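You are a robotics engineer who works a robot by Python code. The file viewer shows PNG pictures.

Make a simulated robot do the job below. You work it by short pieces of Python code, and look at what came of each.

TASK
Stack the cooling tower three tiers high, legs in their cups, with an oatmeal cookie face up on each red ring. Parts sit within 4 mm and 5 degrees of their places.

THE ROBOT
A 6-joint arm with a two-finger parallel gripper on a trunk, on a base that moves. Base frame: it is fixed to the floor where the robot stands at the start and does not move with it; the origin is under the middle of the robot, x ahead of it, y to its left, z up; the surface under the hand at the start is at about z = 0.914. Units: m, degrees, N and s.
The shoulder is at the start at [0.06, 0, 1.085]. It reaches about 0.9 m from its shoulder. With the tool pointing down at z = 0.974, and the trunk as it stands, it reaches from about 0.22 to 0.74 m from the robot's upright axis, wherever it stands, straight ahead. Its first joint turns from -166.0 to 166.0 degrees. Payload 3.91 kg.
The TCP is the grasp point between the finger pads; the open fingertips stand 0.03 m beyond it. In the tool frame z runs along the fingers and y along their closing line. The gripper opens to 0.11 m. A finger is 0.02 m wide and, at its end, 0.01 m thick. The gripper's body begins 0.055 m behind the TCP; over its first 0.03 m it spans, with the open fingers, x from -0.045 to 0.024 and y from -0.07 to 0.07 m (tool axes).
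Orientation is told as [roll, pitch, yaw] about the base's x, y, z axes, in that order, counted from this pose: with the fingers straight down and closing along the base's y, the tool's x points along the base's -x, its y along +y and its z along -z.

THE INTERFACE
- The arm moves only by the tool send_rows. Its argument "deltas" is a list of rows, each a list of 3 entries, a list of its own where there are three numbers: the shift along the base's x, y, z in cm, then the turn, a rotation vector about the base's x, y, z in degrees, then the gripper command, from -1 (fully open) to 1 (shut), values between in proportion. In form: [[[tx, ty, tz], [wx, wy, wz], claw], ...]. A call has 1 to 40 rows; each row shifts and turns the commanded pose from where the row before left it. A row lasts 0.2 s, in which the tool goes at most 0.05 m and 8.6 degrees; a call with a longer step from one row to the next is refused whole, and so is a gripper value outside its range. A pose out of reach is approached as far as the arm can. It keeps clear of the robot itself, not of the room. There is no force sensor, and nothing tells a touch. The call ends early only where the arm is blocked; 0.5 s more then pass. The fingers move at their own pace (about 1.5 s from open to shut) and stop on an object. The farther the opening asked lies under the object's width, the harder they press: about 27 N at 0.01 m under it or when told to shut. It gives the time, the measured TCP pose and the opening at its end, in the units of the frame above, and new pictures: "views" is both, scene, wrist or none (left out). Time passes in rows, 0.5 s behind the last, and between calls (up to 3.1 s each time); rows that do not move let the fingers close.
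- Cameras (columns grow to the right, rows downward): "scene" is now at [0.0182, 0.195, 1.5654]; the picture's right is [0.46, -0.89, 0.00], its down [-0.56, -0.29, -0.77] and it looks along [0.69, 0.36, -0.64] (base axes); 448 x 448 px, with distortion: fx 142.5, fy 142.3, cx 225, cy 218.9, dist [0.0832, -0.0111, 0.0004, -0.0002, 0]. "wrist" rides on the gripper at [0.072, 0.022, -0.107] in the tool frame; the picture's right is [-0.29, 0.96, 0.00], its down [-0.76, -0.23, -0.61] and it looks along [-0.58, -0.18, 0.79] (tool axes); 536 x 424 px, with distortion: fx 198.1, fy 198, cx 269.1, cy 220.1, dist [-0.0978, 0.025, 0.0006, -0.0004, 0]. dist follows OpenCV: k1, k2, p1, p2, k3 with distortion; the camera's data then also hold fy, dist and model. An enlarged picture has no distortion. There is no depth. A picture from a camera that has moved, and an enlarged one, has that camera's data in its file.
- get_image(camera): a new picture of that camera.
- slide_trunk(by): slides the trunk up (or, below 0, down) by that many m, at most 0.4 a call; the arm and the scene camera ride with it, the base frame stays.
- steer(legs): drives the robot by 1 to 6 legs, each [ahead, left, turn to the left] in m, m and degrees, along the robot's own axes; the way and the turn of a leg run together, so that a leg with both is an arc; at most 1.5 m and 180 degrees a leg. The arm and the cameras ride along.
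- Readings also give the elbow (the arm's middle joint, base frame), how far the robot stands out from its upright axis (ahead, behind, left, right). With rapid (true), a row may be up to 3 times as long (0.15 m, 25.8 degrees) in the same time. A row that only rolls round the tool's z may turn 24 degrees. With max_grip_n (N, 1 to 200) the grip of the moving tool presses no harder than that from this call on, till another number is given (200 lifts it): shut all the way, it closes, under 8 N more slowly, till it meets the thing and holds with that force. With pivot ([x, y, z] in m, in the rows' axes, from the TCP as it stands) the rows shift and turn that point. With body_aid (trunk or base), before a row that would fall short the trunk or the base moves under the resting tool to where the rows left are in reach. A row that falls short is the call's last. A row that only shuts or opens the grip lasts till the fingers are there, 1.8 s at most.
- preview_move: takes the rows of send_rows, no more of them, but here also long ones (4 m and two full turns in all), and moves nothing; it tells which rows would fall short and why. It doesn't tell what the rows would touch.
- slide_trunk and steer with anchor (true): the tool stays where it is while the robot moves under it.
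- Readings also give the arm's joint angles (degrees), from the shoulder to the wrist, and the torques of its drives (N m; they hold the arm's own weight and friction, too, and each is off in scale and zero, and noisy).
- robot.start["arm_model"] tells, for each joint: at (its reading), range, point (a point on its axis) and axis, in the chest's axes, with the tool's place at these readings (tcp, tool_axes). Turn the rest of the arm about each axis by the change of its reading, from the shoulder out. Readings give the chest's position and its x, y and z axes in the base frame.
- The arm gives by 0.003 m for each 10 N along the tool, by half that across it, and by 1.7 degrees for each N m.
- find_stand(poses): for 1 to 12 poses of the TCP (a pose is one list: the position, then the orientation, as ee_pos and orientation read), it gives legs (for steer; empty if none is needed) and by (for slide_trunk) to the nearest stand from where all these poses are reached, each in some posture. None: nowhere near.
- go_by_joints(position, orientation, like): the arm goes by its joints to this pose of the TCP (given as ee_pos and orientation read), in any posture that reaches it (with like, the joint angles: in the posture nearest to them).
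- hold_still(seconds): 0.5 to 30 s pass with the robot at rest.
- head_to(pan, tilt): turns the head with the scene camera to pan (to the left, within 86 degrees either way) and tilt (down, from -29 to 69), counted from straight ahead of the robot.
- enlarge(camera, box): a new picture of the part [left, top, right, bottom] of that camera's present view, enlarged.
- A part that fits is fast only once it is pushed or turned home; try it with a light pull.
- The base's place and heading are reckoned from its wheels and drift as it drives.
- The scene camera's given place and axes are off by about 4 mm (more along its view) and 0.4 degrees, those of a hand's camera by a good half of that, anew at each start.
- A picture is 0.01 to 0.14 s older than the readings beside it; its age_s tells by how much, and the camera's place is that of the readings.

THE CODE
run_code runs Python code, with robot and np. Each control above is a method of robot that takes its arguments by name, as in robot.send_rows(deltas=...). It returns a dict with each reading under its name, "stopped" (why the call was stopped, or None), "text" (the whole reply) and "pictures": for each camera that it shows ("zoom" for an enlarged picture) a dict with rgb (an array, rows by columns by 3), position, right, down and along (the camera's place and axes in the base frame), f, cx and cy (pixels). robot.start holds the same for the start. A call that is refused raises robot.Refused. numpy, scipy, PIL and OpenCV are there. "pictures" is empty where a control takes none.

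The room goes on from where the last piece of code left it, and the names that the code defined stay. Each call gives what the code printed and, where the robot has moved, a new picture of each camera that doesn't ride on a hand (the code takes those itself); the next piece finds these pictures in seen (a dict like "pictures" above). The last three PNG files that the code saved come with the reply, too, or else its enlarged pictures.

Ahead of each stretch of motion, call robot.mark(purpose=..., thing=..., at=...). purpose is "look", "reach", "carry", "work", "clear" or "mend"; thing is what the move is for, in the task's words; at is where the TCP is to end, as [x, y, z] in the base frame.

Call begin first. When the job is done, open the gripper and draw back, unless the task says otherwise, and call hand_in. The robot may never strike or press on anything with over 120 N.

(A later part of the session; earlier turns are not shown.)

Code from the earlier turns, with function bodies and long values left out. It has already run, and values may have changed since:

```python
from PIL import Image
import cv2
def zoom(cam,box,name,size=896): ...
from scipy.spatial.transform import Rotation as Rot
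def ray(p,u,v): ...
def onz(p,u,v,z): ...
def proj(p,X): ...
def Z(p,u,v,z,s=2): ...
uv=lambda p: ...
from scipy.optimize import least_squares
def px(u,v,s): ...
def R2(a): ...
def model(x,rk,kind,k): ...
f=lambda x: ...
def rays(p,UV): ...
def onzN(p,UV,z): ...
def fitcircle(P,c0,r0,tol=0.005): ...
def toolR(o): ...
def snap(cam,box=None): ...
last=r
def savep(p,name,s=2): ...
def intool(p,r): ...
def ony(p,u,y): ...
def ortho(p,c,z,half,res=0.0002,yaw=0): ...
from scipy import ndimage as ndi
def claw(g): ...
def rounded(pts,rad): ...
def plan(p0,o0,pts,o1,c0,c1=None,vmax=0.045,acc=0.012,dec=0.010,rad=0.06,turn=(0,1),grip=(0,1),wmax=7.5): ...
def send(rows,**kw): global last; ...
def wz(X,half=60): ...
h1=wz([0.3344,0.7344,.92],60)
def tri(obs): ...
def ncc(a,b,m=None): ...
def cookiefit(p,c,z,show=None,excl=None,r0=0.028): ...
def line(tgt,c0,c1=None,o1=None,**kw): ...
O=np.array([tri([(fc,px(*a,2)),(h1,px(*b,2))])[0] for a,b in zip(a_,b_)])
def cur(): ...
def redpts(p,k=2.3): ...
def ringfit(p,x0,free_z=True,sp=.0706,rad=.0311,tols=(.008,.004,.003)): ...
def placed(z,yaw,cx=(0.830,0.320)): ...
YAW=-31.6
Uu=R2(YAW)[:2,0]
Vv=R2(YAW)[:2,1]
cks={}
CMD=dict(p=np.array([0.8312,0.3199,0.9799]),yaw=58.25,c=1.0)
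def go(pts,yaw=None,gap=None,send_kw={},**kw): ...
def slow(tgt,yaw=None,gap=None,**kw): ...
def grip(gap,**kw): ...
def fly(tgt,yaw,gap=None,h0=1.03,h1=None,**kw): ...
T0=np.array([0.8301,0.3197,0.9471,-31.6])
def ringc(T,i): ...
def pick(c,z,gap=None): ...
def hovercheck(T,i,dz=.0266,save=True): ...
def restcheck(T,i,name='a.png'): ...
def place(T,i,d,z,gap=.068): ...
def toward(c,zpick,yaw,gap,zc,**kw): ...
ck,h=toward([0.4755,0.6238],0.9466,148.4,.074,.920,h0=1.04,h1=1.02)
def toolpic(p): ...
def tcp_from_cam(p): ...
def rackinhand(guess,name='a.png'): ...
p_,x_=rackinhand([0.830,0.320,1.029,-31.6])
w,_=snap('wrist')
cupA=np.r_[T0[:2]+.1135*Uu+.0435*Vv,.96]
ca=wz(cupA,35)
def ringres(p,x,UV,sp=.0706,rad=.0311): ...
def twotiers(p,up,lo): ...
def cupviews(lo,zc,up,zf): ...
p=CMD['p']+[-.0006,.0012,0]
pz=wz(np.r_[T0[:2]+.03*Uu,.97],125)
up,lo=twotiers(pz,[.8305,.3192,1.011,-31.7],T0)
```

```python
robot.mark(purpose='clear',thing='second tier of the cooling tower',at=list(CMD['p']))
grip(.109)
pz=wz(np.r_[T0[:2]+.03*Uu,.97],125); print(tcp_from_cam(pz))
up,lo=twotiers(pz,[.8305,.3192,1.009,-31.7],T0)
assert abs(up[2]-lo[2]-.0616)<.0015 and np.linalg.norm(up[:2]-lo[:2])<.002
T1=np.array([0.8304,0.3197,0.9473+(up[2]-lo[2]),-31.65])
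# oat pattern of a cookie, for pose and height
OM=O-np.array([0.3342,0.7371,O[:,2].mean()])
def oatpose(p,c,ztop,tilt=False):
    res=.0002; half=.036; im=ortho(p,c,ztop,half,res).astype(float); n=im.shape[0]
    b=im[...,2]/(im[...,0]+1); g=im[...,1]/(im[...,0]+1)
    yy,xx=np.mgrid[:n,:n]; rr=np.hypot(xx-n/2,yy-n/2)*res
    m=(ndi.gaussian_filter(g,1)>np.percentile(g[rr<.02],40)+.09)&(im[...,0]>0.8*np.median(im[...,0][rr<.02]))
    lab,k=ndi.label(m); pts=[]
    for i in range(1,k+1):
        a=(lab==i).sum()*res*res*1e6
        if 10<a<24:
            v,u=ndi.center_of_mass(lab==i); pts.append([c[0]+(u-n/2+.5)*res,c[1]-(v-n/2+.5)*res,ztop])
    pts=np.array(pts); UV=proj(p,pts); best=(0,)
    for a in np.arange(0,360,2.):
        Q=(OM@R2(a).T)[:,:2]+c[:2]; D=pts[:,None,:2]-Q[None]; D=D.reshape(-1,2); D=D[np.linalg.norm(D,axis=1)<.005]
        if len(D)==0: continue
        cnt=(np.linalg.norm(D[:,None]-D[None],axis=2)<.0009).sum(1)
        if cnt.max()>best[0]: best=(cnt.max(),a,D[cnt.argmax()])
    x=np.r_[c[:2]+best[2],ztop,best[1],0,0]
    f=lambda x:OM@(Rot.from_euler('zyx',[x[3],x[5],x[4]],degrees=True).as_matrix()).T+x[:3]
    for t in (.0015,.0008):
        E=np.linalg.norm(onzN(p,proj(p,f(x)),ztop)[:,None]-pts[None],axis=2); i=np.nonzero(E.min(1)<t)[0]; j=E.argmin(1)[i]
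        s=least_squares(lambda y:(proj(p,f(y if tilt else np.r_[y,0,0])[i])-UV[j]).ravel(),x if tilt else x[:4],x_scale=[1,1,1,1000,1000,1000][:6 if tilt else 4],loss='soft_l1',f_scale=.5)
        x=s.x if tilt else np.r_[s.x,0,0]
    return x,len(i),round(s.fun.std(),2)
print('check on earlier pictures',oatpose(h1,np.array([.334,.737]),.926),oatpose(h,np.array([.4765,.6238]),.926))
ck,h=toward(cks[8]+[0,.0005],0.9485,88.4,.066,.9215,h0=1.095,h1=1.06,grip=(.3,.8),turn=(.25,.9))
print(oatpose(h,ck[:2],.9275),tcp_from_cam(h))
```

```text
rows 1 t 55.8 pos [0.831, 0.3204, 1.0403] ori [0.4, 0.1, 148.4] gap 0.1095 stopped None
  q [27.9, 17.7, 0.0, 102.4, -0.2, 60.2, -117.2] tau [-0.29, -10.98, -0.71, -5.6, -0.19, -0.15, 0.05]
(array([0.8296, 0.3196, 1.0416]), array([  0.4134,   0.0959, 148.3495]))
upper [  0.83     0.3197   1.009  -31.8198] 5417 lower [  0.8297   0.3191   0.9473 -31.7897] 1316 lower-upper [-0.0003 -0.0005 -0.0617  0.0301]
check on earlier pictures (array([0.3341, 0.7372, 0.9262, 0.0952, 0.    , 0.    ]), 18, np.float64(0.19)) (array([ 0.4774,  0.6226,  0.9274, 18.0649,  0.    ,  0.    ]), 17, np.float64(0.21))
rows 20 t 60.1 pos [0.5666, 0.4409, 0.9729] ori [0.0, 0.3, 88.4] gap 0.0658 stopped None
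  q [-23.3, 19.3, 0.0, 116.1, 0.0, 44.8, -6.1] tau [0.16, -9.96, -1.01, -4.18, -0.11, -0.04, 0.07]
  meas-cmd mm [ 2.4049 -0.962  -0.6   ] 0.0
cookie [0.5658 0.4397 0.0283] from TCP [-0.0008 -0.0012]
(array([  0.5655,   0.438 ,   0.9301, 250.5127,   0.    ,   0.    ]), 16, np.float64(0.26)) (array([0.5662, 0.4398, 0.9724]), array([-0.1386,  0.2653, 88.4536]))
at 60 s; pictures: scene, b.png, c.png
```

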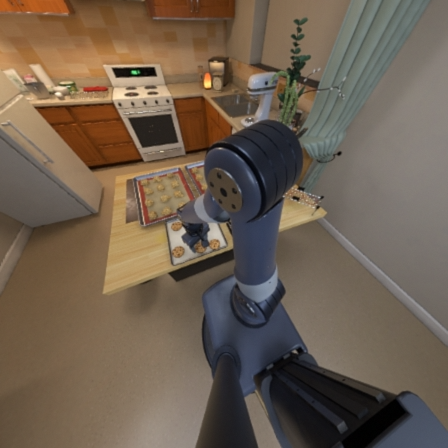

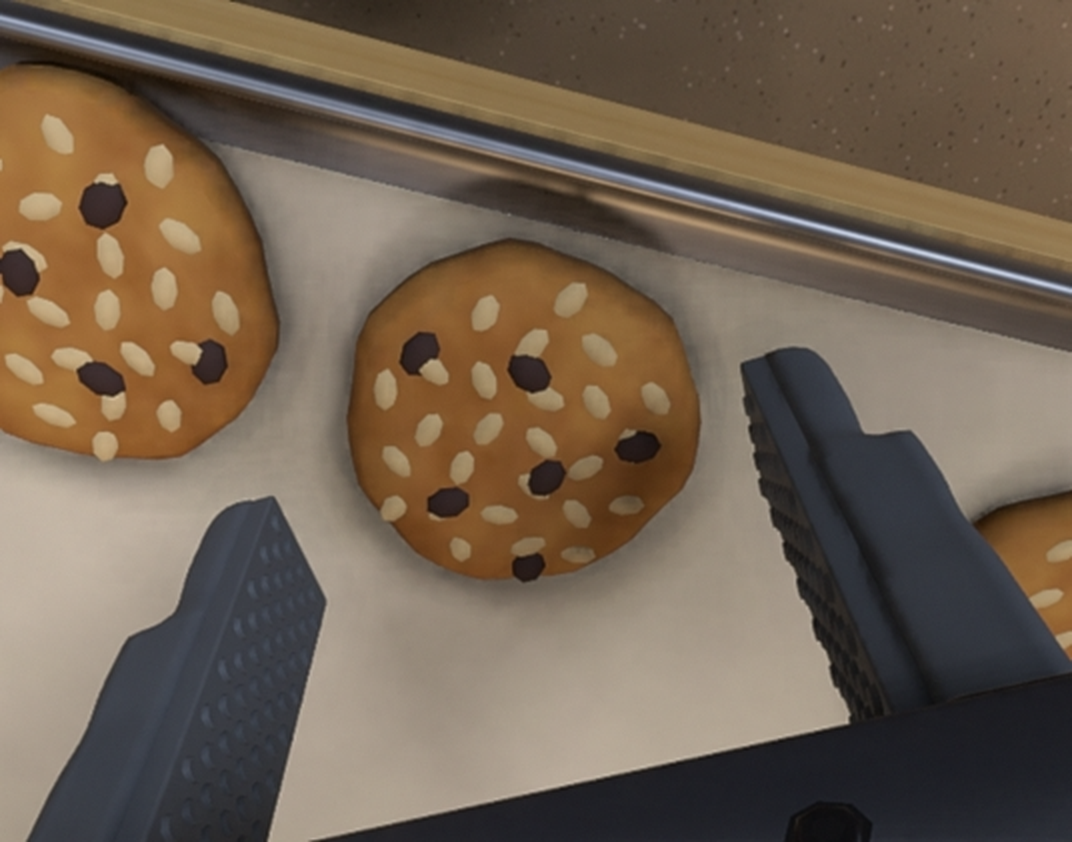

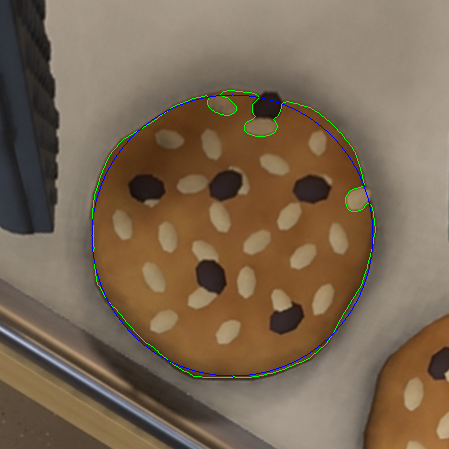

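```python
def footprint(p,c,yaw,gap,z,name=None):
    res=.00015; im=ortho(p,c,z,.066,res,YAW).copy(); n=im.shape[0]
    for s in (1,-1):
        q=np.array([[-.01,s*gap/2,0],[.01,s*gap/2,0],[.01,s*(gap/2+.0115),0],[-.01,s*(gap/2+.0115),0]])@R2(yaw-YAW).T
        cv2.polylines(im,[np.stack([n/2+q[:,0]/res,n/2-q[:,1]/res],1).astype(np.int32)],True,(0,255,0),1)
    if name: Image.fromarray(im).save(name)
    return im
hw=wz([0.5655,0.4383,.924],110)
footprint(hw,[0.5655,0.4383],88.4,.066,.924,'a.png');
print(oatpose(wz([.619,.397,.93],90),np.array([.619,.397]),.930,True))
```

```text
(array([ 0.619 ,  0.3973,  0.9296, 87.2883, -0.7494, -0.4342]), 17, np.float64(0.24))
at 60 s; pictures: a.png
```

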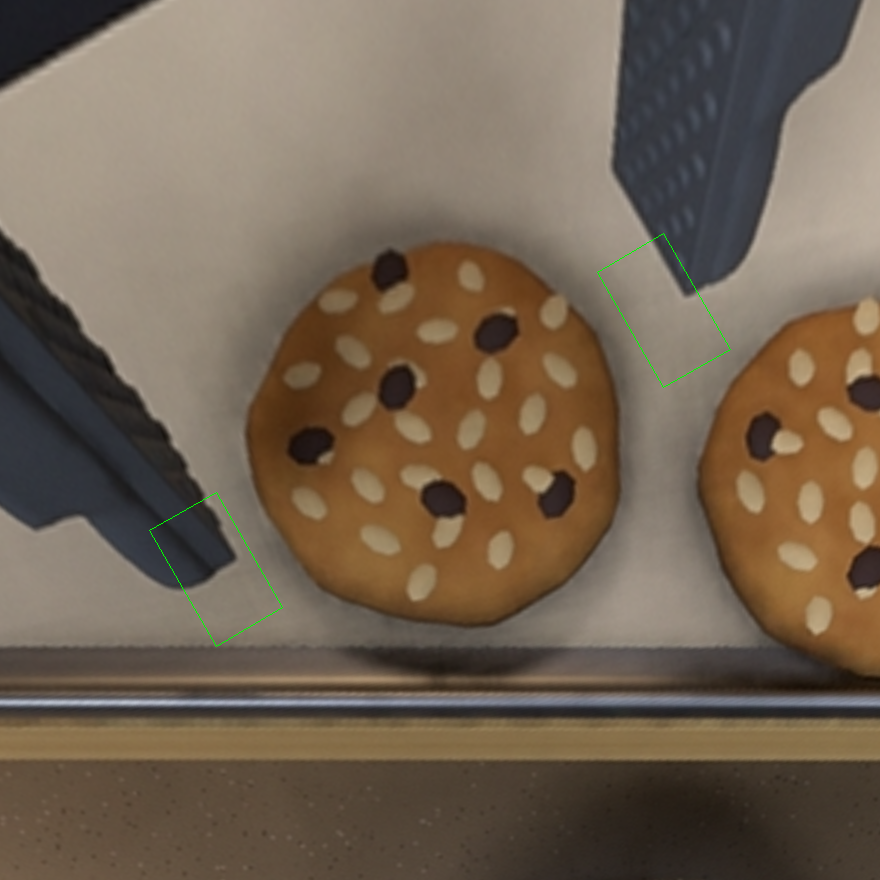

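```python
def hovercheck(T,i,save=True):
    c=ringc(T,i); pw=wz([c[0],c[1],T[2]],130)
    lo=np.array(T)-[0,0,.0617,0]
    UV=redpts(pw,2.1); x=np.array(T,float)
    for t in (.005,.003,.002):
        eu,el=np.abs(ringres(pw,x,UV)),np.abs(ringres(pw,np.r_[x[:2],lo[2],x[3]],UV))
        A=UV[(eu<t)&(el>.002)]
        x=least_squares(lambda y:np.r_[ringres(pw,y,A),(y[3]-T[3])*.02],x,x_scale=[1,1,1,300],loss='soft_l1',f_scale=.001).x
    t,o=tcp_from_cam(pw)
    h=wz([t[0],t[1],t[2]-.028],62); return pw,h,x,len(A),t
def over(T,i,rest=False):
    pw,h,x,n,t=hovercheck(T,i); rc=ringc(x,i)
    ck=oatpose(h,t[:2],t[2]-.0208,True); ck4=oatpose(h,t[:2],t[2]-.0208); cf=cookiefit(h,t,ck4[0][2]-.006)
    print('rings',x,n,'tcp',t,'\n oats',ck,'\n oats level',ck4[0][:3],'circle',cf)
    cc=(ck4[0][:2]+cf[:2])/2
    print(' ring-cookie mm',(rc-cc)*1000,'oats above ring mm',(ck4[0][2]-x[2])*1000)
    savep(h,'a.png'); return rc-cc, ck4[0][2]-x[2]
slow([CMD['p'][0]-.0007,CMD['p'][1]-.0012,0.9512],yaw=90.2)
g=wz([0.5655,0.4383,.924],70); savep(g,'b.png'); t,_=tcp_from_cam(g); x=oatpose(g,t[:2],.93); print(x,x[0][:3]-t)
assert np.linalg.norm(x[0][:2]-t[:2])<.003 and x[0][2]-t[2]>-.0225
grip(None,max_grip_n=9); assert .050<last['finger_gap']<.060
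c=ringc(T1,0)
robot.mark(purpose='carry',thing='oatmeal cookie',at=[c[0],c[1],T1[2]+.033])
fly([c[0],c[1],T1[2]+.048],88.4,h0=1.085,h1=1.095)
d,hh=over(T1,0)
```

```text
rows 4 t 61.2 pos [0.5656, 0.4395, 0.9499] ori [0.1, 0.1, 90.4] gap 0.0658 stopped None
  q [-23.5, 22.6, 0.0, 117.3, 0.2, 40.2, -8.1] tau [-0.52, -10.32, -1.16, -3.51, -0.13, -0.15, 0.05]
  meas-cmd mm [ 2.1049 -1.162  -1.3   ] 0.2
(array([  0.5651,   0.4402,   0.9311, 250.4625,   0.    ,   0.    ]), 16, np.float64(0.34)) [ 0.001  -0.0013 -0.0206]
rows 1 t 62.4 pos [0.5656, 0.4397, 0.9501] ori [0.1, 0.2, 90.4] gap 0.055 stopped None
  q [-23.6, 22.7, 0.0, 117.2, 0.1, 40.3, -8.0] tau [0.1, -10.26, -1.09, -3.08, -0.16, -0.03, 0.07]
rows 14 t 65.6 pos [0.8309, 0.3186, 1.0552] ori [0.2, -0.1, 88.4] gap 0.0548 stopped None
  q [28.4, 16.1, 0.0, 101.5, 0.0, 62.5, -58.0] tau [0.26, -10.13, -0.99, -6.06, -0.03, -0.04, 0.09]
  meas-cmd mm [ 0.5    -1.1    -1.7574] 0.0
rings [  0.8307   0.3201   1.0092 -31.7126] 1724 tcp [0.8311 0.3177 1.0561] 
 oats (array([  0.8308,   0.3164,   1.0353, 248.5299,   0.5659,   0.2401]), 16, np.float64(0.37)) 
 oats level [0.8307 0.3163 1.0355] circle [0.8295 0.3159 0.0283]
 ring-cookie mm [0.5805 4.0473] oats above ring mm 26.27215073489131
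at 66 s; pictures: scene, b.png, a.png
```

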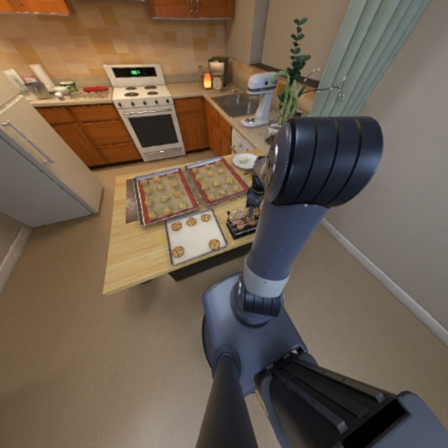

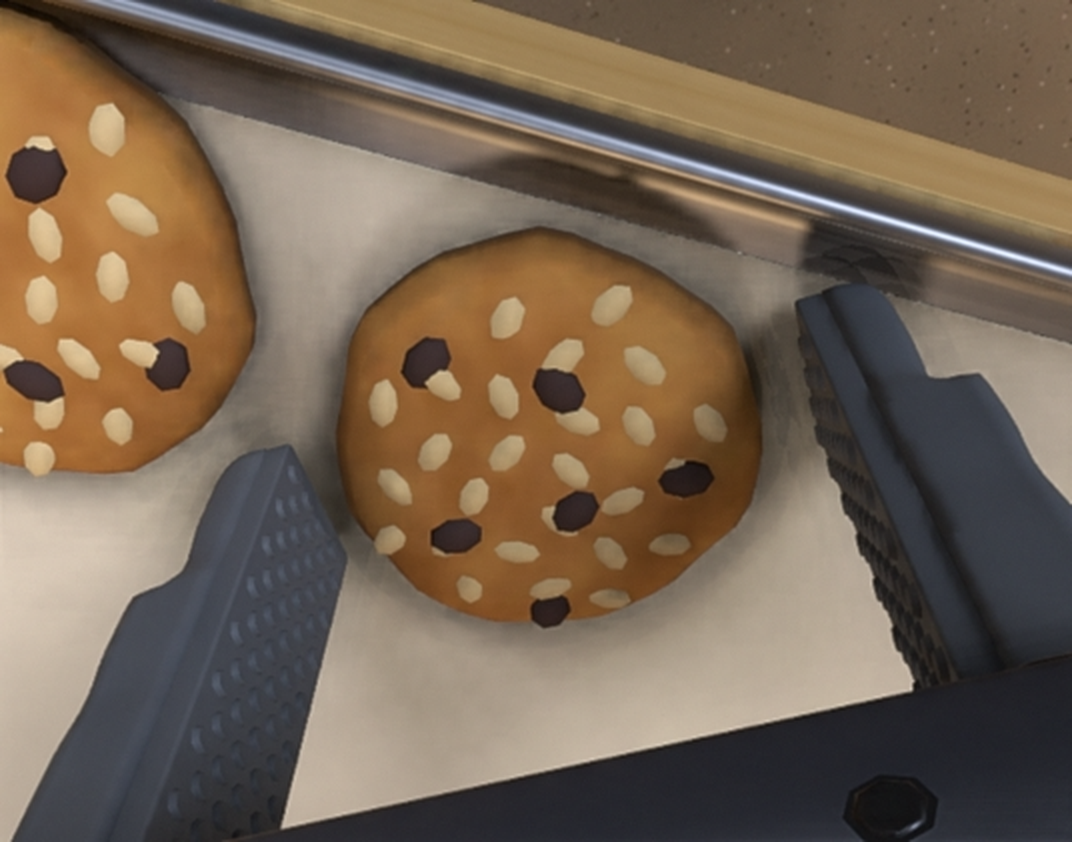

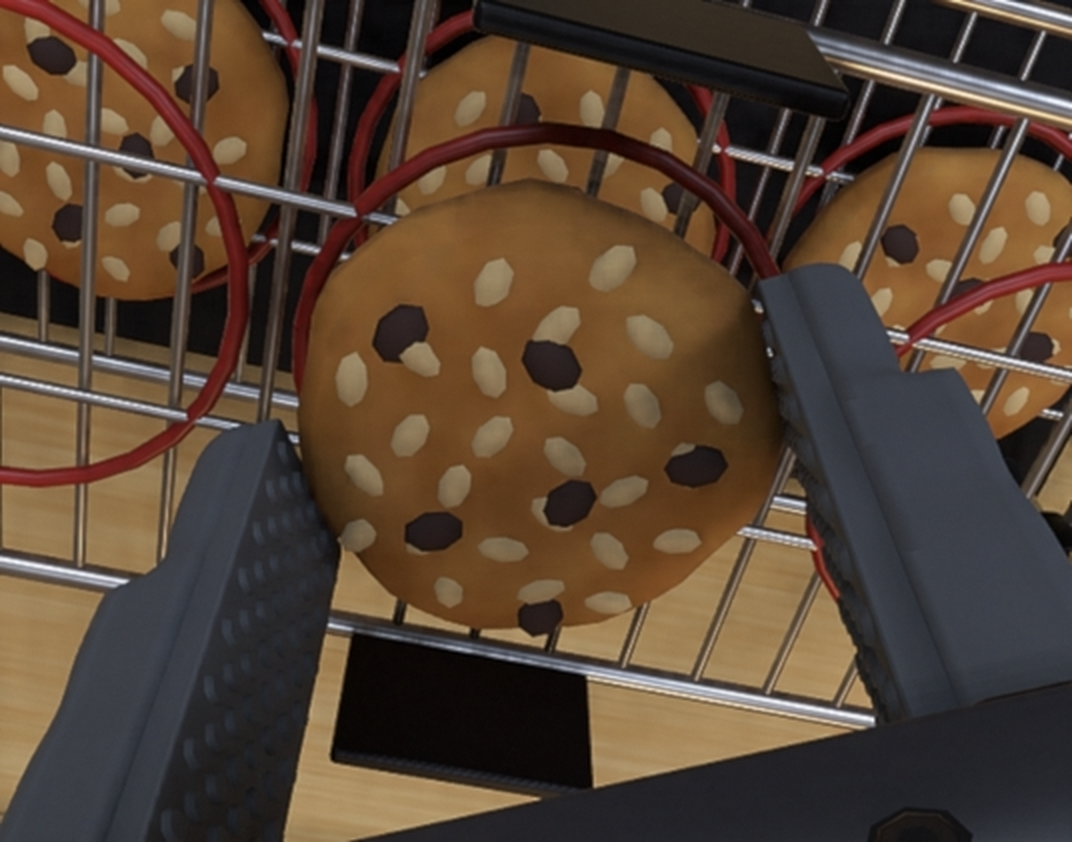

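```python
def place(T,i,d,hh,gap=.066):
    slow(CMD['p']+[d[0],d[1],-(hh-.0119)])
    e,h2_=over(T,i); assert np.linalg.norm(e)<.0025 and h2_<.0142,'off before release'
    robot.mark(purpose='clear',thing='oatmeal cookie',at=list(CMD['p']))
    grip(gap); e,_=over(T,i); assert np.linalg.norm(e)<.003,'off after release'
def toward(c,yaw,gap,**kw):
    robot.mark(purpose='reach',thing='oatmeal cookie',at=[c[0],c[1],.9505])
    fly([c[0],c[1],.975],yaw,gap,**kw)
    h=wz([c[0],c[1],.924],105); t,_=tcp_from_cam(h); x=oatpose(h,np.array(c[:2]),.930); cf=cookiefit(h,x[0],x[0][2]-.006)
    cc=(x[0][:2]+cf[:2])/2; d=np.r_[cc-t[:2],x[0][2]+.0206-t[2]]
    print('cookie',x,cf,'move mm',d*1000); footprint(h,cc,yaw,gap,.924,'b.png'); return d
place(T1,0,d*.95,hh)
d=toward([0.6185,0.3985],58.4,.068,h0=1.095,h1=1.06,turn=(.25,.9),rad=.05)
```

```text
rows 4 t 66.6 pos [0.8304, 0.3223, 1.0433] ori [0.2, -0.1, 88.4] gap 0.0548 stopped None
  q [27.8, 17.7, 0.0, 102.0, 0.0, 60.3, -57.3] tau [-0.71, -9.99, -0.67, -5.27, -0.12, -0.14, 0.1]
  meas-cmd mm [-0.5514 -1.245   0.7148] 0.0
rings [  0.8305   0.3208   1.0098 -31.613 ] 2229 tcp [0.8312 0.3231 1.0436] 
 oats (array([  0.831 ,   0.3219,   1.0228, 248.6141,   0.5726,   0.162 ]), 16, np.float64(0.36)) 
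 oats level [0.8309 0.3218 1.023 ] circle [0.83   0.3215 0.0283]
 ring-cookie mm [ 0.0372 -0.8954] oats above ring mm 13.189239621217874
rows 1 t 67.2 pos [0.8322, 0.3218, 1.0407] ori [0.2, 0.0, 88.4] gap 0.0659 stopped None
  q [27.7, 17.9, 0.0, 102.1, 0.0, 60.1, -57.2] tau [0.08, -10.89, -0.89, -5.6, -0.15, -0.07, 0.08]
rings [  0.8309   0.3202   1.0093 -31.7343] 2363 tcp [0.8318 0.323  1.0416] 
 oats (array([  0.8315,   0.3213,   1.0224, 248.5379,   0.5363,   0.1985]), 16, np.float64(0.32)) 
 oats level [0.8315 0.3213 1.0225] circle [0.8311 0.3213 0.0284]
 ring-cookie mm [-0.3388 -1.0373] oats above ring mm 13.18375317981002
rows 12 t 70.2 pos [0.6198, 0.3985, 0.9745] ori [-0.1, 0.1, 58.7] gap 0.0702 stopped None
  q [-11.0, 15.7, 0.0, 120.9, -0.1, 43.6, 11.4] tau [-0.05, -8.38, -0.72, -3.8, -0.14, -0.01, 0.08]
  meas-cmd mm [ 1.3  0.  -0.5] 0.3
cookie (array([ 0.6179,  0.3993,  0.9305, 87.4563,  0.    ,  0.    ]), 17, np.float64(0.19)) [0.6186 0.3998 0.0279] move mm [ -1.5643  -0.097  -23.1447]
at 70 s; pictures: scene, a.png, b.png
```

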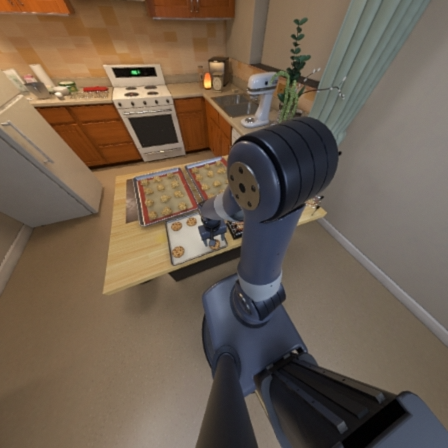

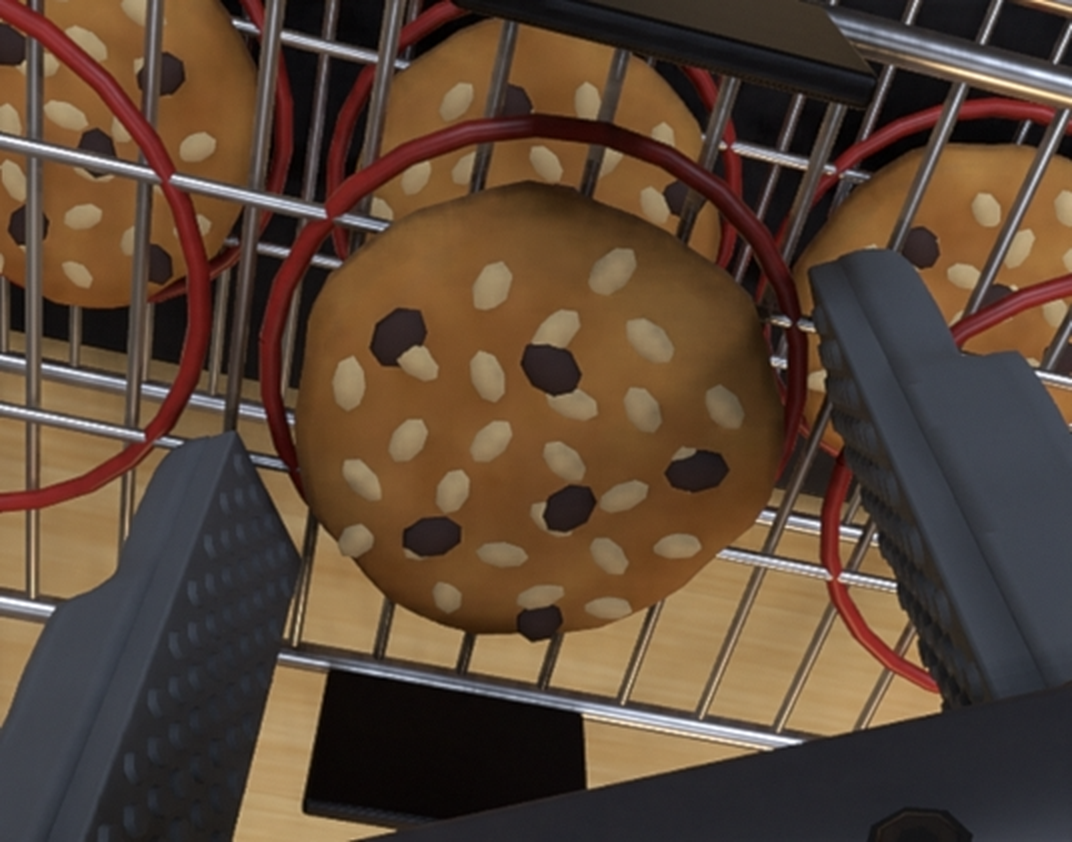

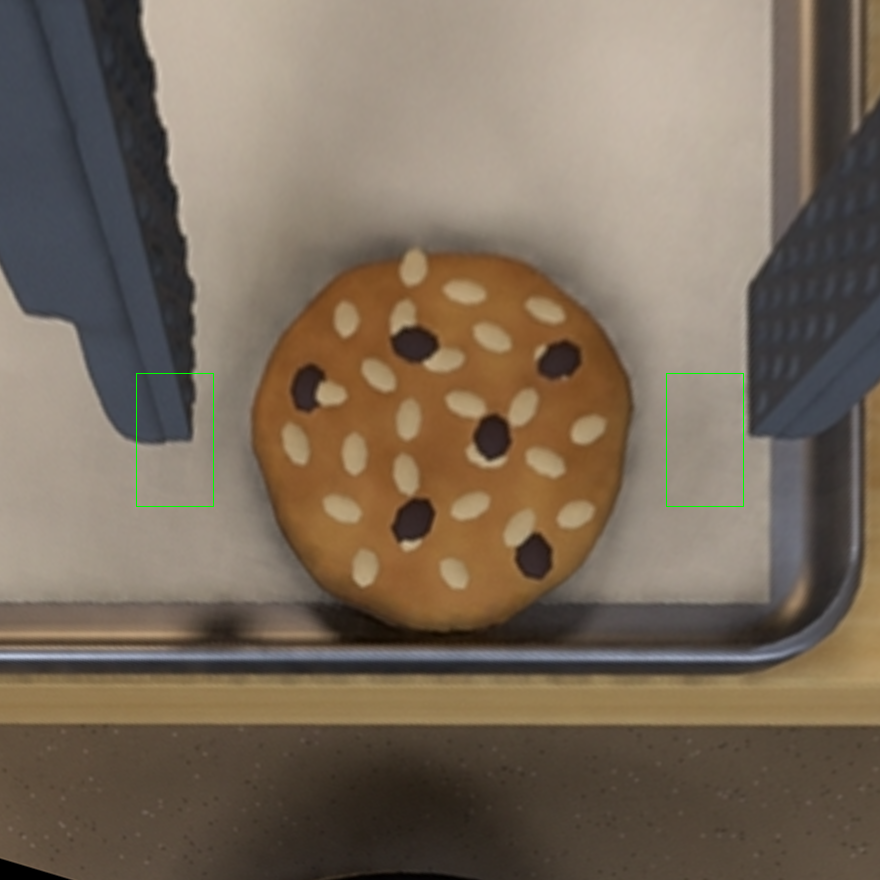

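```python
def place(T,i,d,hh,gap=.066):
    slow(CMD['p']+[d[0],d[1],-(hh-.0128)])
    e,h2_=over(T,i); assert np.linalg.norm(e)<.0025 and h2_<.0148,'off before release'
    robot.mark(purpose='clear',thing='oatmeal cookie',at=list(CMD['p']))
    grip(gap); e,_=over(T,i); assert np.linalg.norm(e)<.003,'off after release'
def take(d,T,i,yaw,h0,h1,away=(0,0),rad=.05):
    slow(CMD['p']+d)
    t,_=tcp_from_cam(snap('wrist')[0]); g=wz(t-[0,0,.026],70); savep(g,'b.png'); x=oatpose(g,t[:2],t[2]-.0206); print('in fingers mm',(x[0][:3]-t)*1000,x[1:])
    assert np.linalg.norm(x[0][:2]-t[:2])<.0035 and x[0][2]-t[2]>-.0225
    grip(None,max_grip_n=9); assert .050<last['finger_gap']<.060
    c=ringc(T,i)+[-.0005,.001]; p=CMD['p']
    robot.mark(purpose='carry',thing='oatmeal cookie',at=[c[0],c[1],T[2]+.034])
    go([[p[0]+away[0],p[1]+away[1],h0],[c[0],c[1],h1],[c[0],c[1],T[2]+.049]],yaw,turn=(.3,.9),rad=rad)
    return over(T,i)
d,hh=take(d,T1,-1,108.4,1.09,1.095,away=.012*Vv)
```

```text
rows 4 t 72.0 pos [0.6171, 0.3984, 0.9511] ori [0.0, 0.1, 58.7] gap 0.068 stopped None
  q [-11.5, 19.2, 0.0, 122.4, 0.1, 38.4, 11.7] tau [0.28, -8.75, -1.16, -3.88, -0.16, -0.15, 0.08]
  meas-cmd mm [ 0.1643 -0.003  -0.7553] 0.3
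in fingers mm [  0.9203   0.4491 -21.2851] (17, np.float64(0.35))
rows 1 t 73.3 pos [0.6175, 0.3984, 0.9516] ori [0.0, 0.1, 58.7] gap 0.0546 stopped None
  q [-11.5, 19.2, 0.0, 122.3, -0.1, 38.7, 11.8] tau [0.32, -8.85, -0.85, -3.53, -0.12, 0.04, 0.05]
rows 18 t 77.5 pos [0.7717, 0.3575, 1.0571] ori [0.2, 0.5, 108.6] gap 0.0546 stopped None
  q [17.0, 12.5, 0.0, 105.5, -0.3, 62.4, -66.6] tau [-0.31, -9.53, -0.72, -6.11, -0.11, 0.04, 0.02]
  meas-cmd mm [ 1.8996 -0.2459 -0.8574] 0.2
rings [  0.8313   0.3187   1.0093 -31.6752] 2059 tcp [0.7713 0.3562 1.0584] 
 oats (array([  0.7701,   0.3568,   1.0365, 137.1841,  -0.4603,  -0.3812]), 17, np.float64(0.42)) 
 oats level [0.7701 0.3569 1.0363] circle [0.7703 0.3569 0.0286]
 ring-cookie mm [ 1.0129 -1.1064] oats above ring mm 26.978683180156395
at 78 s; pictures: scene, b.png, a.png
```

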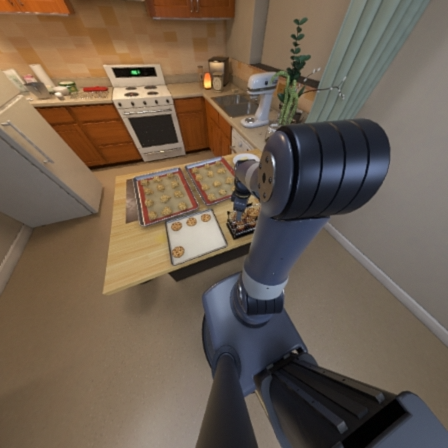

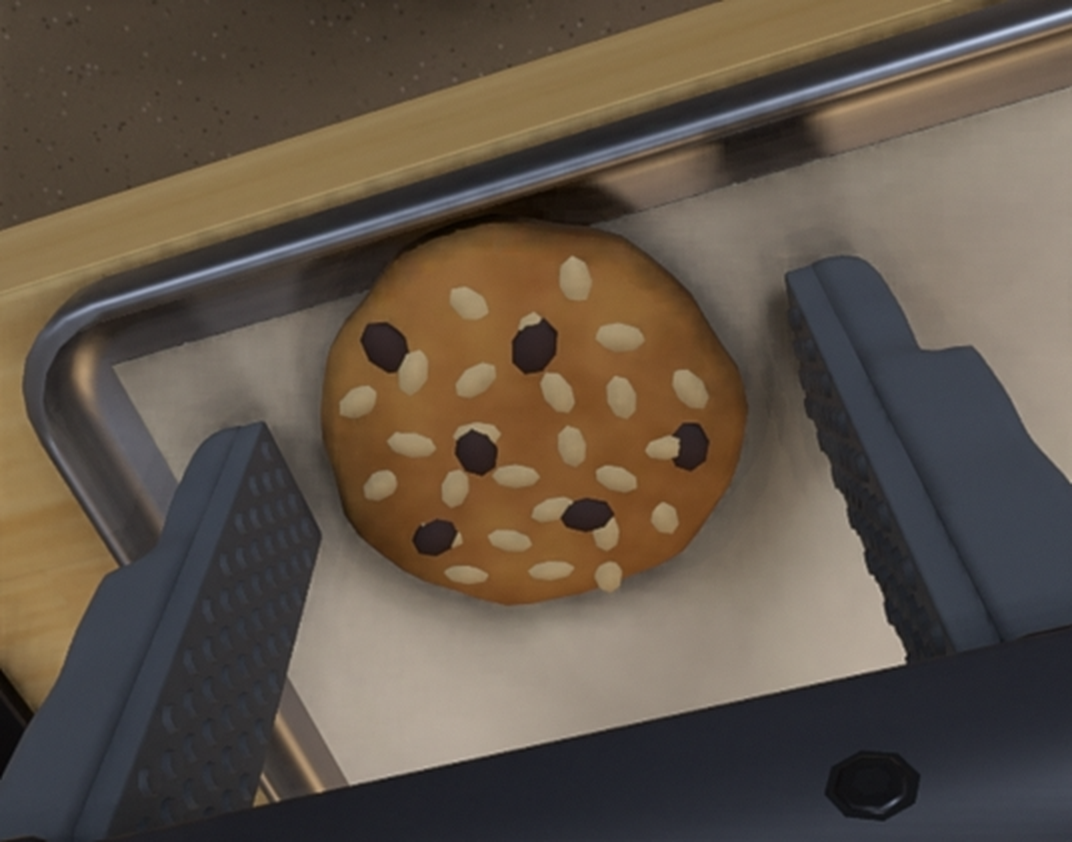

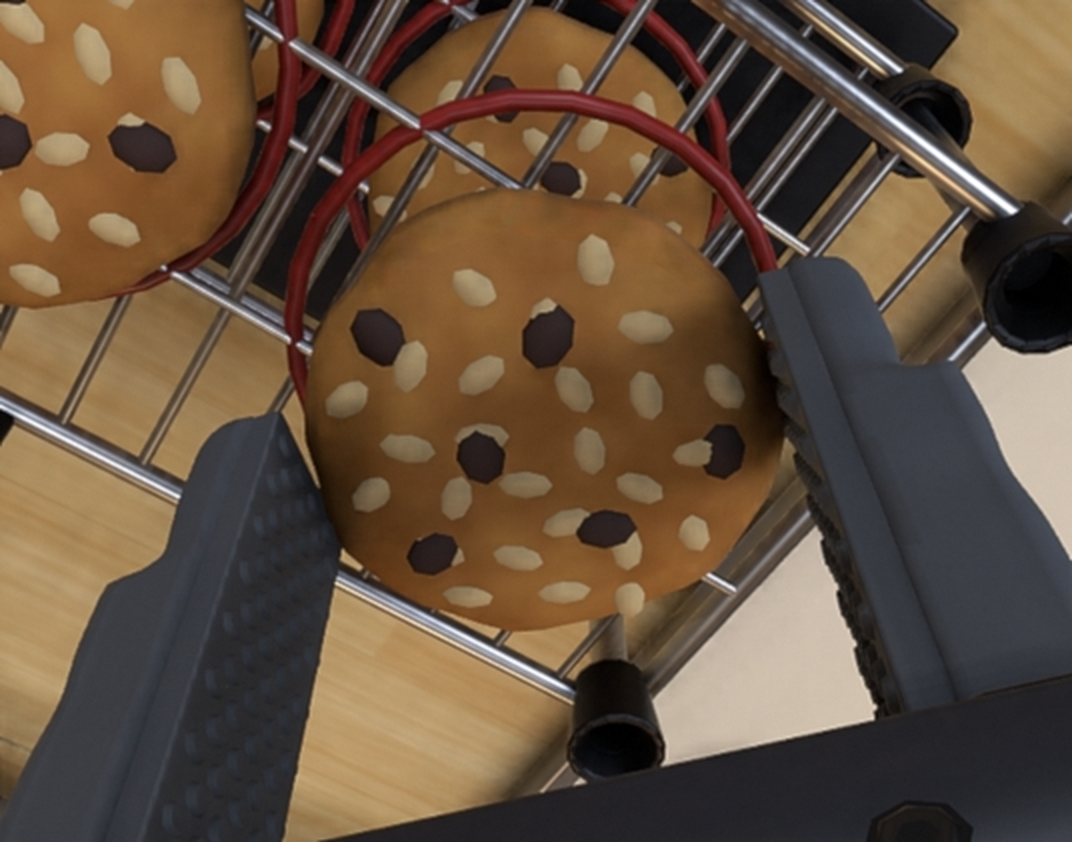

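```python
place(T1,-1,d,hh)
d=toward([0.4868,0.5105],148.4,.068,h0=1.09,h1=1.06,turn=(.2,.9),rad=.05)
```

```text
rows 4 t 78.8 pos [0.7688, 0.3557, 1.0439] ori [0.1, 0.3, 108.5] gap 0.0546 stopped None
  q [17.2, 13.7, 0.0, 106.9, -0.3, 59.7, -66.7] tau [-0.87, -8.89, -0.97, -5.68, -0.16, -0.02, 0.12]
  meas-cmd mm [-2.0133 -0.9395  0.1213] 0.1
rings [  0.8307   0.3199   1.0085 -31.6597] 2243 tcp [0.7706 0.356  1.0437] 
 oats (array([  0.7694,   0.3567,   1.0217, 137.1724,  -0.1126,  -0.3846]), 17, np.float64(0.42)) 
 oats level [0.7694 0.3567 1.0217] circle [0.7699 0.3566 0.0288]
 ring-cookie mm [0.9988 0.2555] oats above ring mm 13.178693179452416
rows 1 t 79.3 pos [0.7726, 0.3556, 1.0429] ori [0.3, -0.1, 108.7] gap 0.0653 stopped None
  q [17.6, 13.7, 0.0, 106.9, 0.3, 59.6, -67.4] tau [-0.19, -8.88, -0.69, -5.82, -0.18, 0.03, 0.08]
rings [  0.8304   0.3199   1.0073 -31.7129] 2085 tcp [0.7711 0.3556 1.0422] 
 oats (array([  0.7692,   0.3567,   1.0207, 137.0888,  -0.1834,  -0.3775]), 17, np.float64(0.31)) 
 oats level [0.7692 0.3568 1.0207] circle [0.7699 0.3569 0.0289]
 ring-cookie mm [0.7805 0.206 ] oats above ring mm 13.393982344041877
rows 14 t 82.5 pos [0.4873, 0.5115, 0.9732] ori [0.1, 0.0, 148.5] gap 0.0676 stopped None
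  q [-36.7, 27.5, 0.0, 103.4, 0.1, 49.2, -53.0] tau [0.14, -12.92, -1.08, -4.73, -0.1, -0.09, 0.05]
  meas-cmd mm [ 0.5  1.  -1.8] 0.1
cookie (array([  0.4889,   0.5084,   0.9317, 333.442 ,   0.    ,   0.    ]), 16, np.float64(0.21)) [0.489  0.5085 0.0276] move mm [  1.9674  -2.5674 -22.5932]
at 83 s; pictures: scene, a.png, b.png
```

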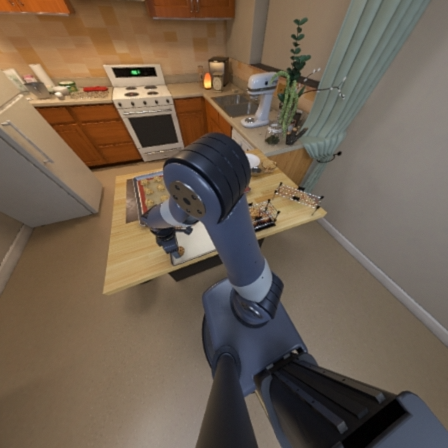

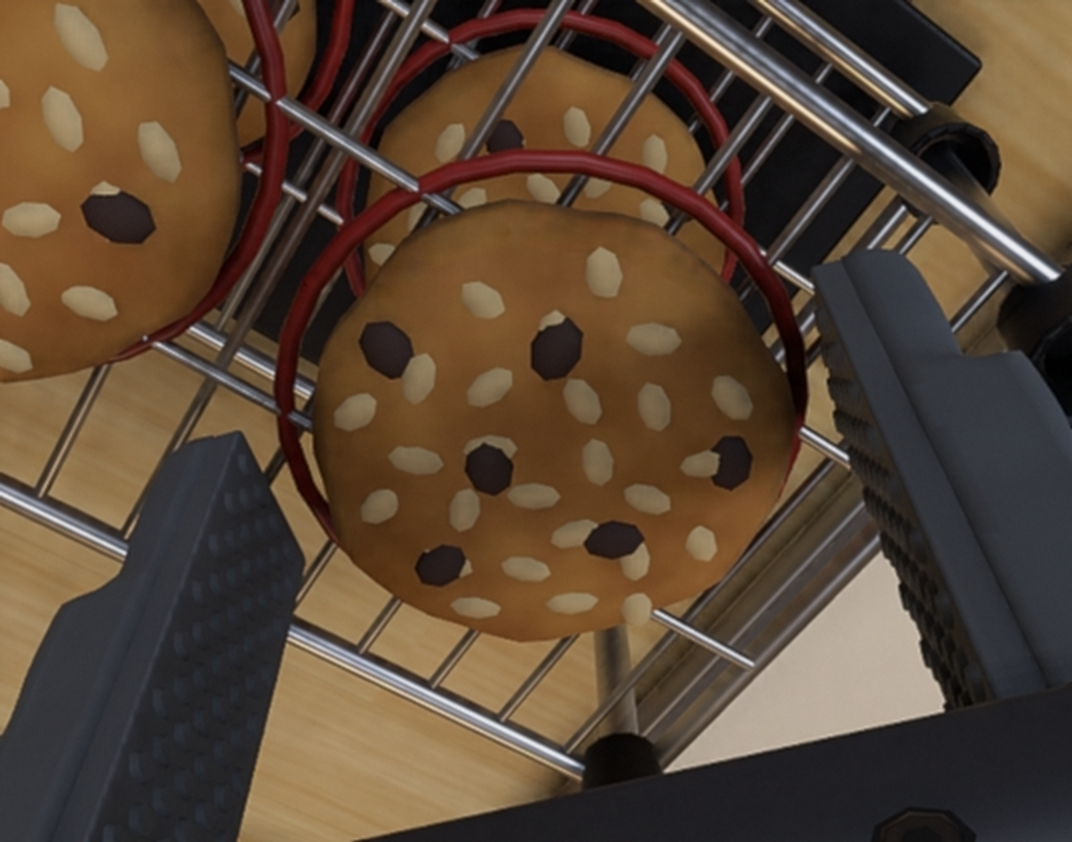

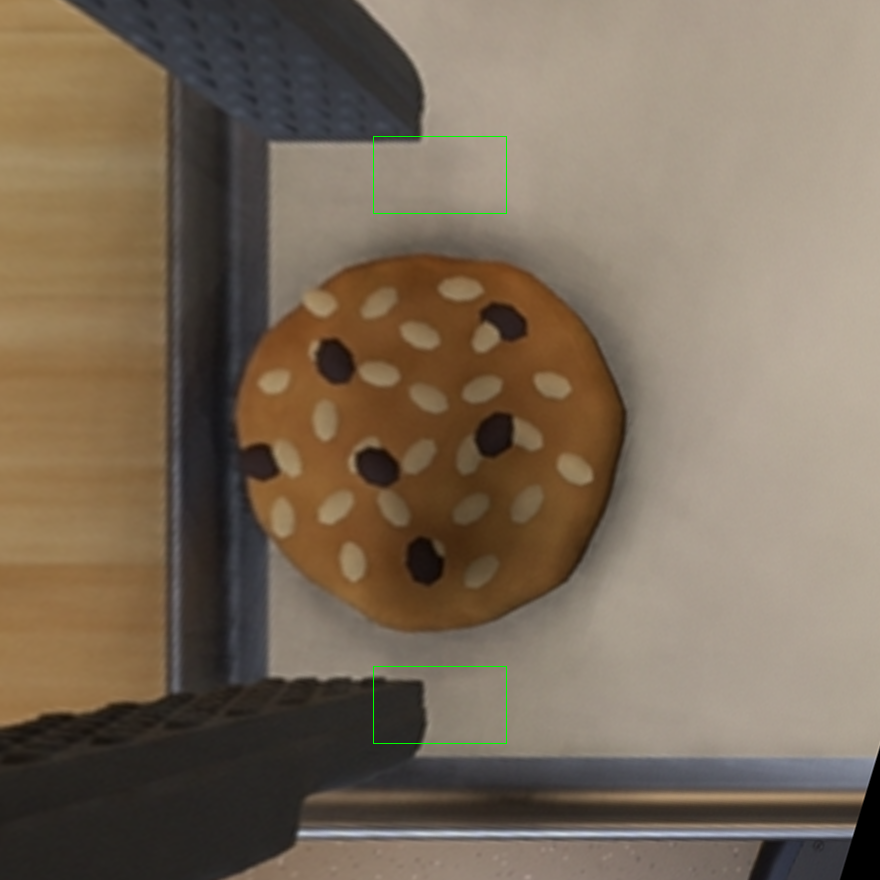

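```python
d,hh=take(np.array([.0013,-.0021,-.0233]),T1,1,118.4,1.07,1.11,away=.012*Uu,rad=.06)
```

```text
rows 4 t 83.7 pos [0.4881, 0.5094, 0.9512] ori [0.1, 0.0, 148.5] gap 0.0676 stopped None
  q [-36.5, 30.1, 0.0, 104.7, 0.1, 45.2, -53.2] tau [-0.32, -13.4, -0.93, -4.13, -0.12, 0.02, 0.1]
  meas-cmd mm [-0.   1.  -0.5] 0.1
in fingers mm [  0.2878  -1.024  -21.0396] (15, np.float64(0.31))
rows 1 t 85.4 pos [0.4883, 0.5092, 0.951] ori [0.2, 0.0, 148.5] gap 0.0547 stopped None
  q [-36.4, 30.2, 0.0, 104.7, 0.1, 45.2, -53.3] tau [0.24, -12.55, -0.98, -4.03, -0.02, -0.19, 0.04]
rows 17 t 89.2 pos [0.8904, 0.2825, 1.0578] ori [0.1, 0.1, 118.4] gap 0.0547 stopped None
  q [37.2, 21.3, 0.0, 94.2, -0.2, 64.6, -96.7] tau [-0.1, -12.11, -0.87, -5.87, -0.27, -0.13, 0.12]
  meas-cmd mm [ 0.4004 -1.1541 -0.1574] 0.0
rings [  0.8299   0.3201   1.0098 -31.6528] 444 tcp [0.8905 0.2823 1.0581] 
 oats (array([  0.8906,   0.2818,   1.0371, 303.4357,   0.1068,   0.6936]), 17, np.float64(0.4)) 
 oats level [0.8906 0.2817 1.0372] circle [0.8903 0.2816 0.0286]
 ring-cookie mm [-0.4166  1.3713] oats above ring mm 27.37192080740325
at 89 s; pictures: scene, b.png, a.png
```

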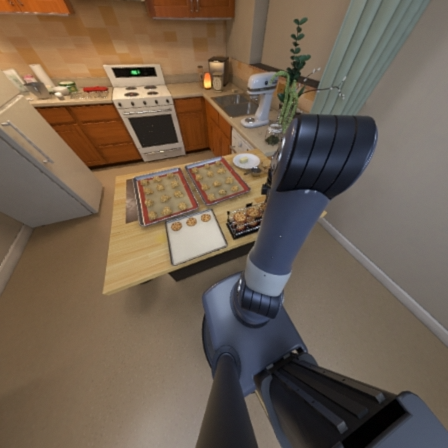

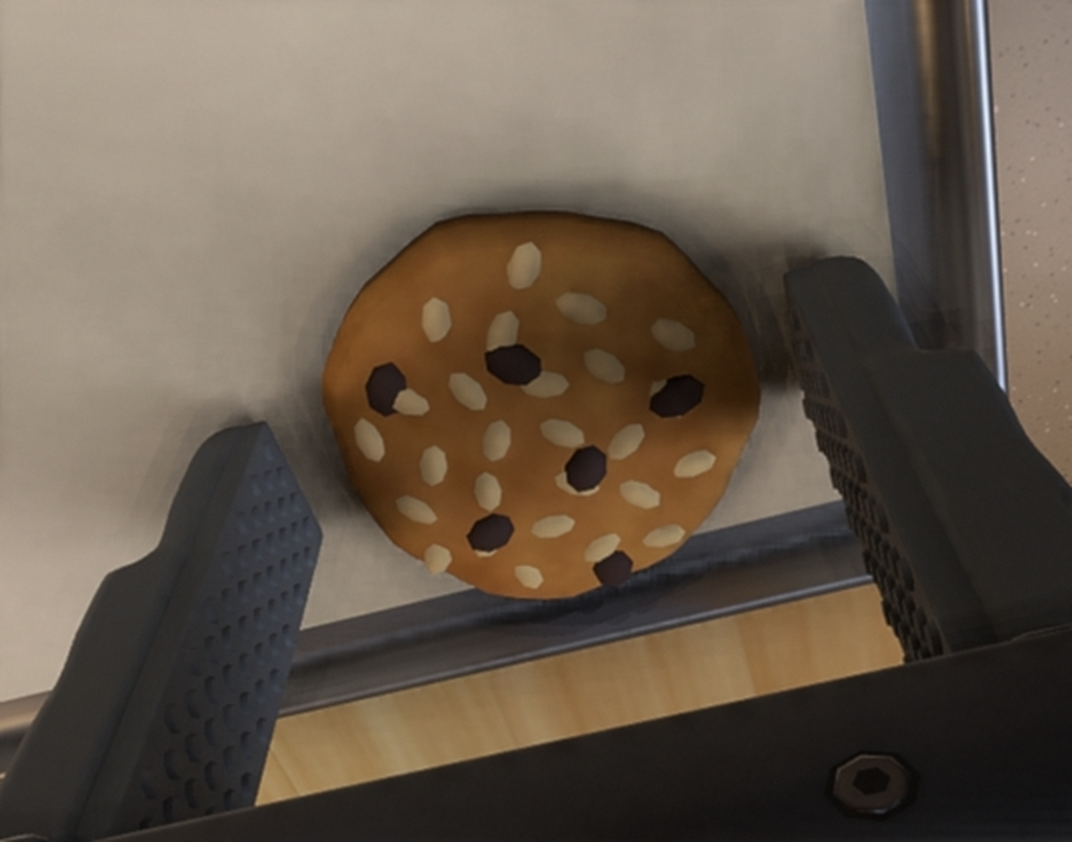

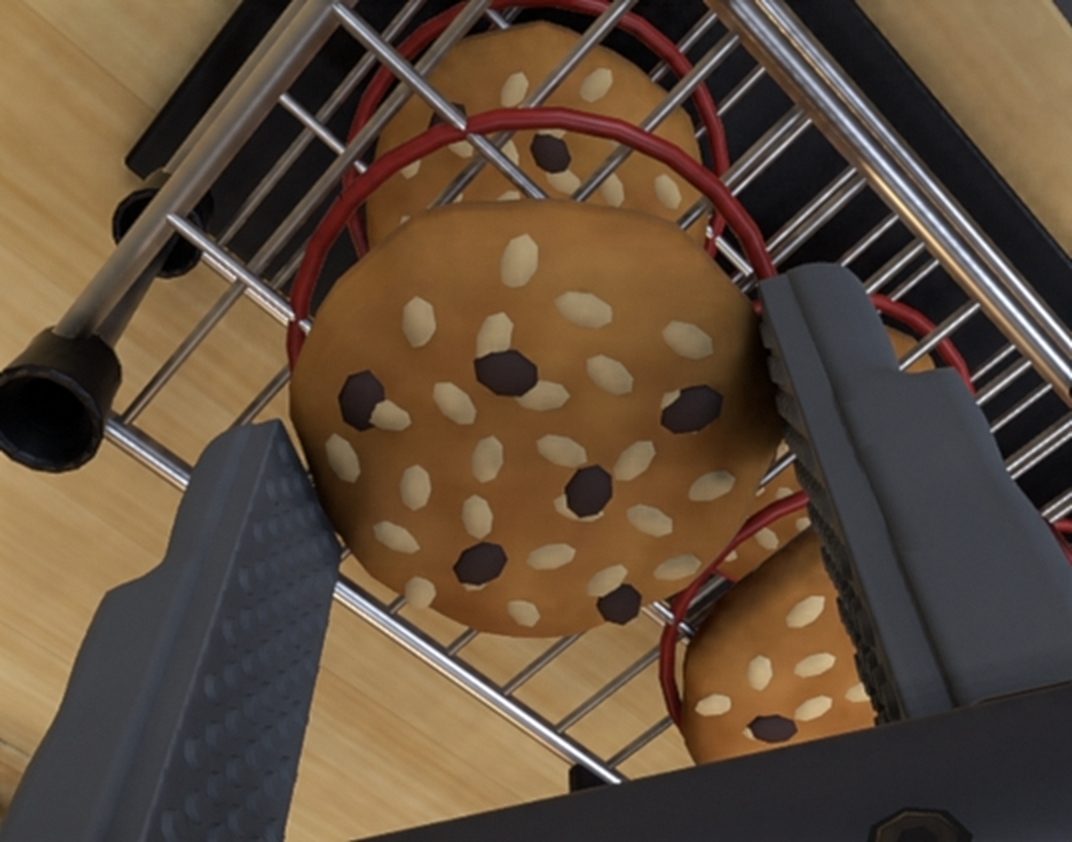

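```python
place(T1,1,d*.8,hh)
robot.mark(purpose='reach',thing='top tier of the cooling tower',at=[1.127,0.1955,1.009])
fly([1.127,0.1955,1.046],93.6,.11,h0=1.10,h1=1.085,grip=(.2,.75),turn=(.15,.85),rad=.05)
pz=wz([1.128,0.17,.975],130); savep(pz,'b.png')
x=ringfit(pz,[1.127,0.1955,.975,-86.4]); t,o=tcp_from_cam(pz); print(x,t,o,'rack-tcp',x[0][:3]-t)
Image.fromarray(ortho(pz,x[0][:2],x[0][2]+.026,.07,.0002,x[0][3])).save('c.png')
```

```text
rows 4 t 90.2 pos [0.8916, 0.285, 1.0422] ori [0.1, 0.2, 118.4] gap 0.0547 stopped None
  q [36.9, 22.6, 0.0, 95.4, -0.2, 62.2, -96.5] tau [-0.42, -12.32, -1.0, -5.99, -0.16, -0.1, 0.07]
  meas-cmd mm [ 1.9337  0.2489 -1.1855] 0.0
rings [  0.8296   0.3206   1.0095 -31.6663] 498 tcp [0.8898 0.2847 1.0429] 
 oats (array([  0.8899,   0.2842,   1.0219, 303.435 ,   0.1162,   0.6168]), 17, np.float64(0.4)) 
 oats level [0.8899 0.2841 1.022 ] circle [0.8896 0.2841 0.0285]
 ring-cookie mm [-0.0026 -0.5954] oats above ring mm 12.496684731217123
rows 1 t 90.8 pos [0.8913, 0.283, 1.0434] ori [0.1, 0.2, 118.4] gap 0.0657 stopped None
  q [37.0, 22.6, 0.0, 95.2, -0.2, 62.4, -96.6] tau [-0.22, -11.94, -0.99, -5.86, -0.15, -0.03, 0.05]
rings [  0.8296   0.3195   1.01   -31.6501] 530 tcp [0.8908 0.2833 1.044 ] 
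 oats (array([  0.8904,   0.2829,   1.0225, 303.3331,   0.1657,   0.4289]), 17, np.float64(0.32)) 
 oats level [0.8905 0.2829 1.0226] circle [0.8903 0.2829 0.0284]
 ring-cookie mm [-0.6225 -0.3921] oats above ring mm 12.550520801055232
rows 11 t 93.9 pos [1.1281, 0.1941, 1.0456] ori [0.0, 0.0, 93.6] gap 0.1093 stopped None
  q [53.5, 53.8, 0.0, 43.6, 0.0, 82.6, -88.1] tau [-0.35, -22.25, -0.89, -6.73, -0.17, -0.08, 0.12]
  meas-cmd mm [ 1.1 -1.4 -0.4] 0.0
(array([  1.1229,   0.1973,   0.9748, -86.1871]), 1953, np.float64(1.2579598532829982e-05), np.float64(0.000473624003940417)) [1.1279 0.1936 1.0461] [-0.0665  0.1614 93.6304] rack-tcp [-0.0051  0.0036 -0.0713]
at 94 s; pictures: scene, a.png, b.png, c.png
```

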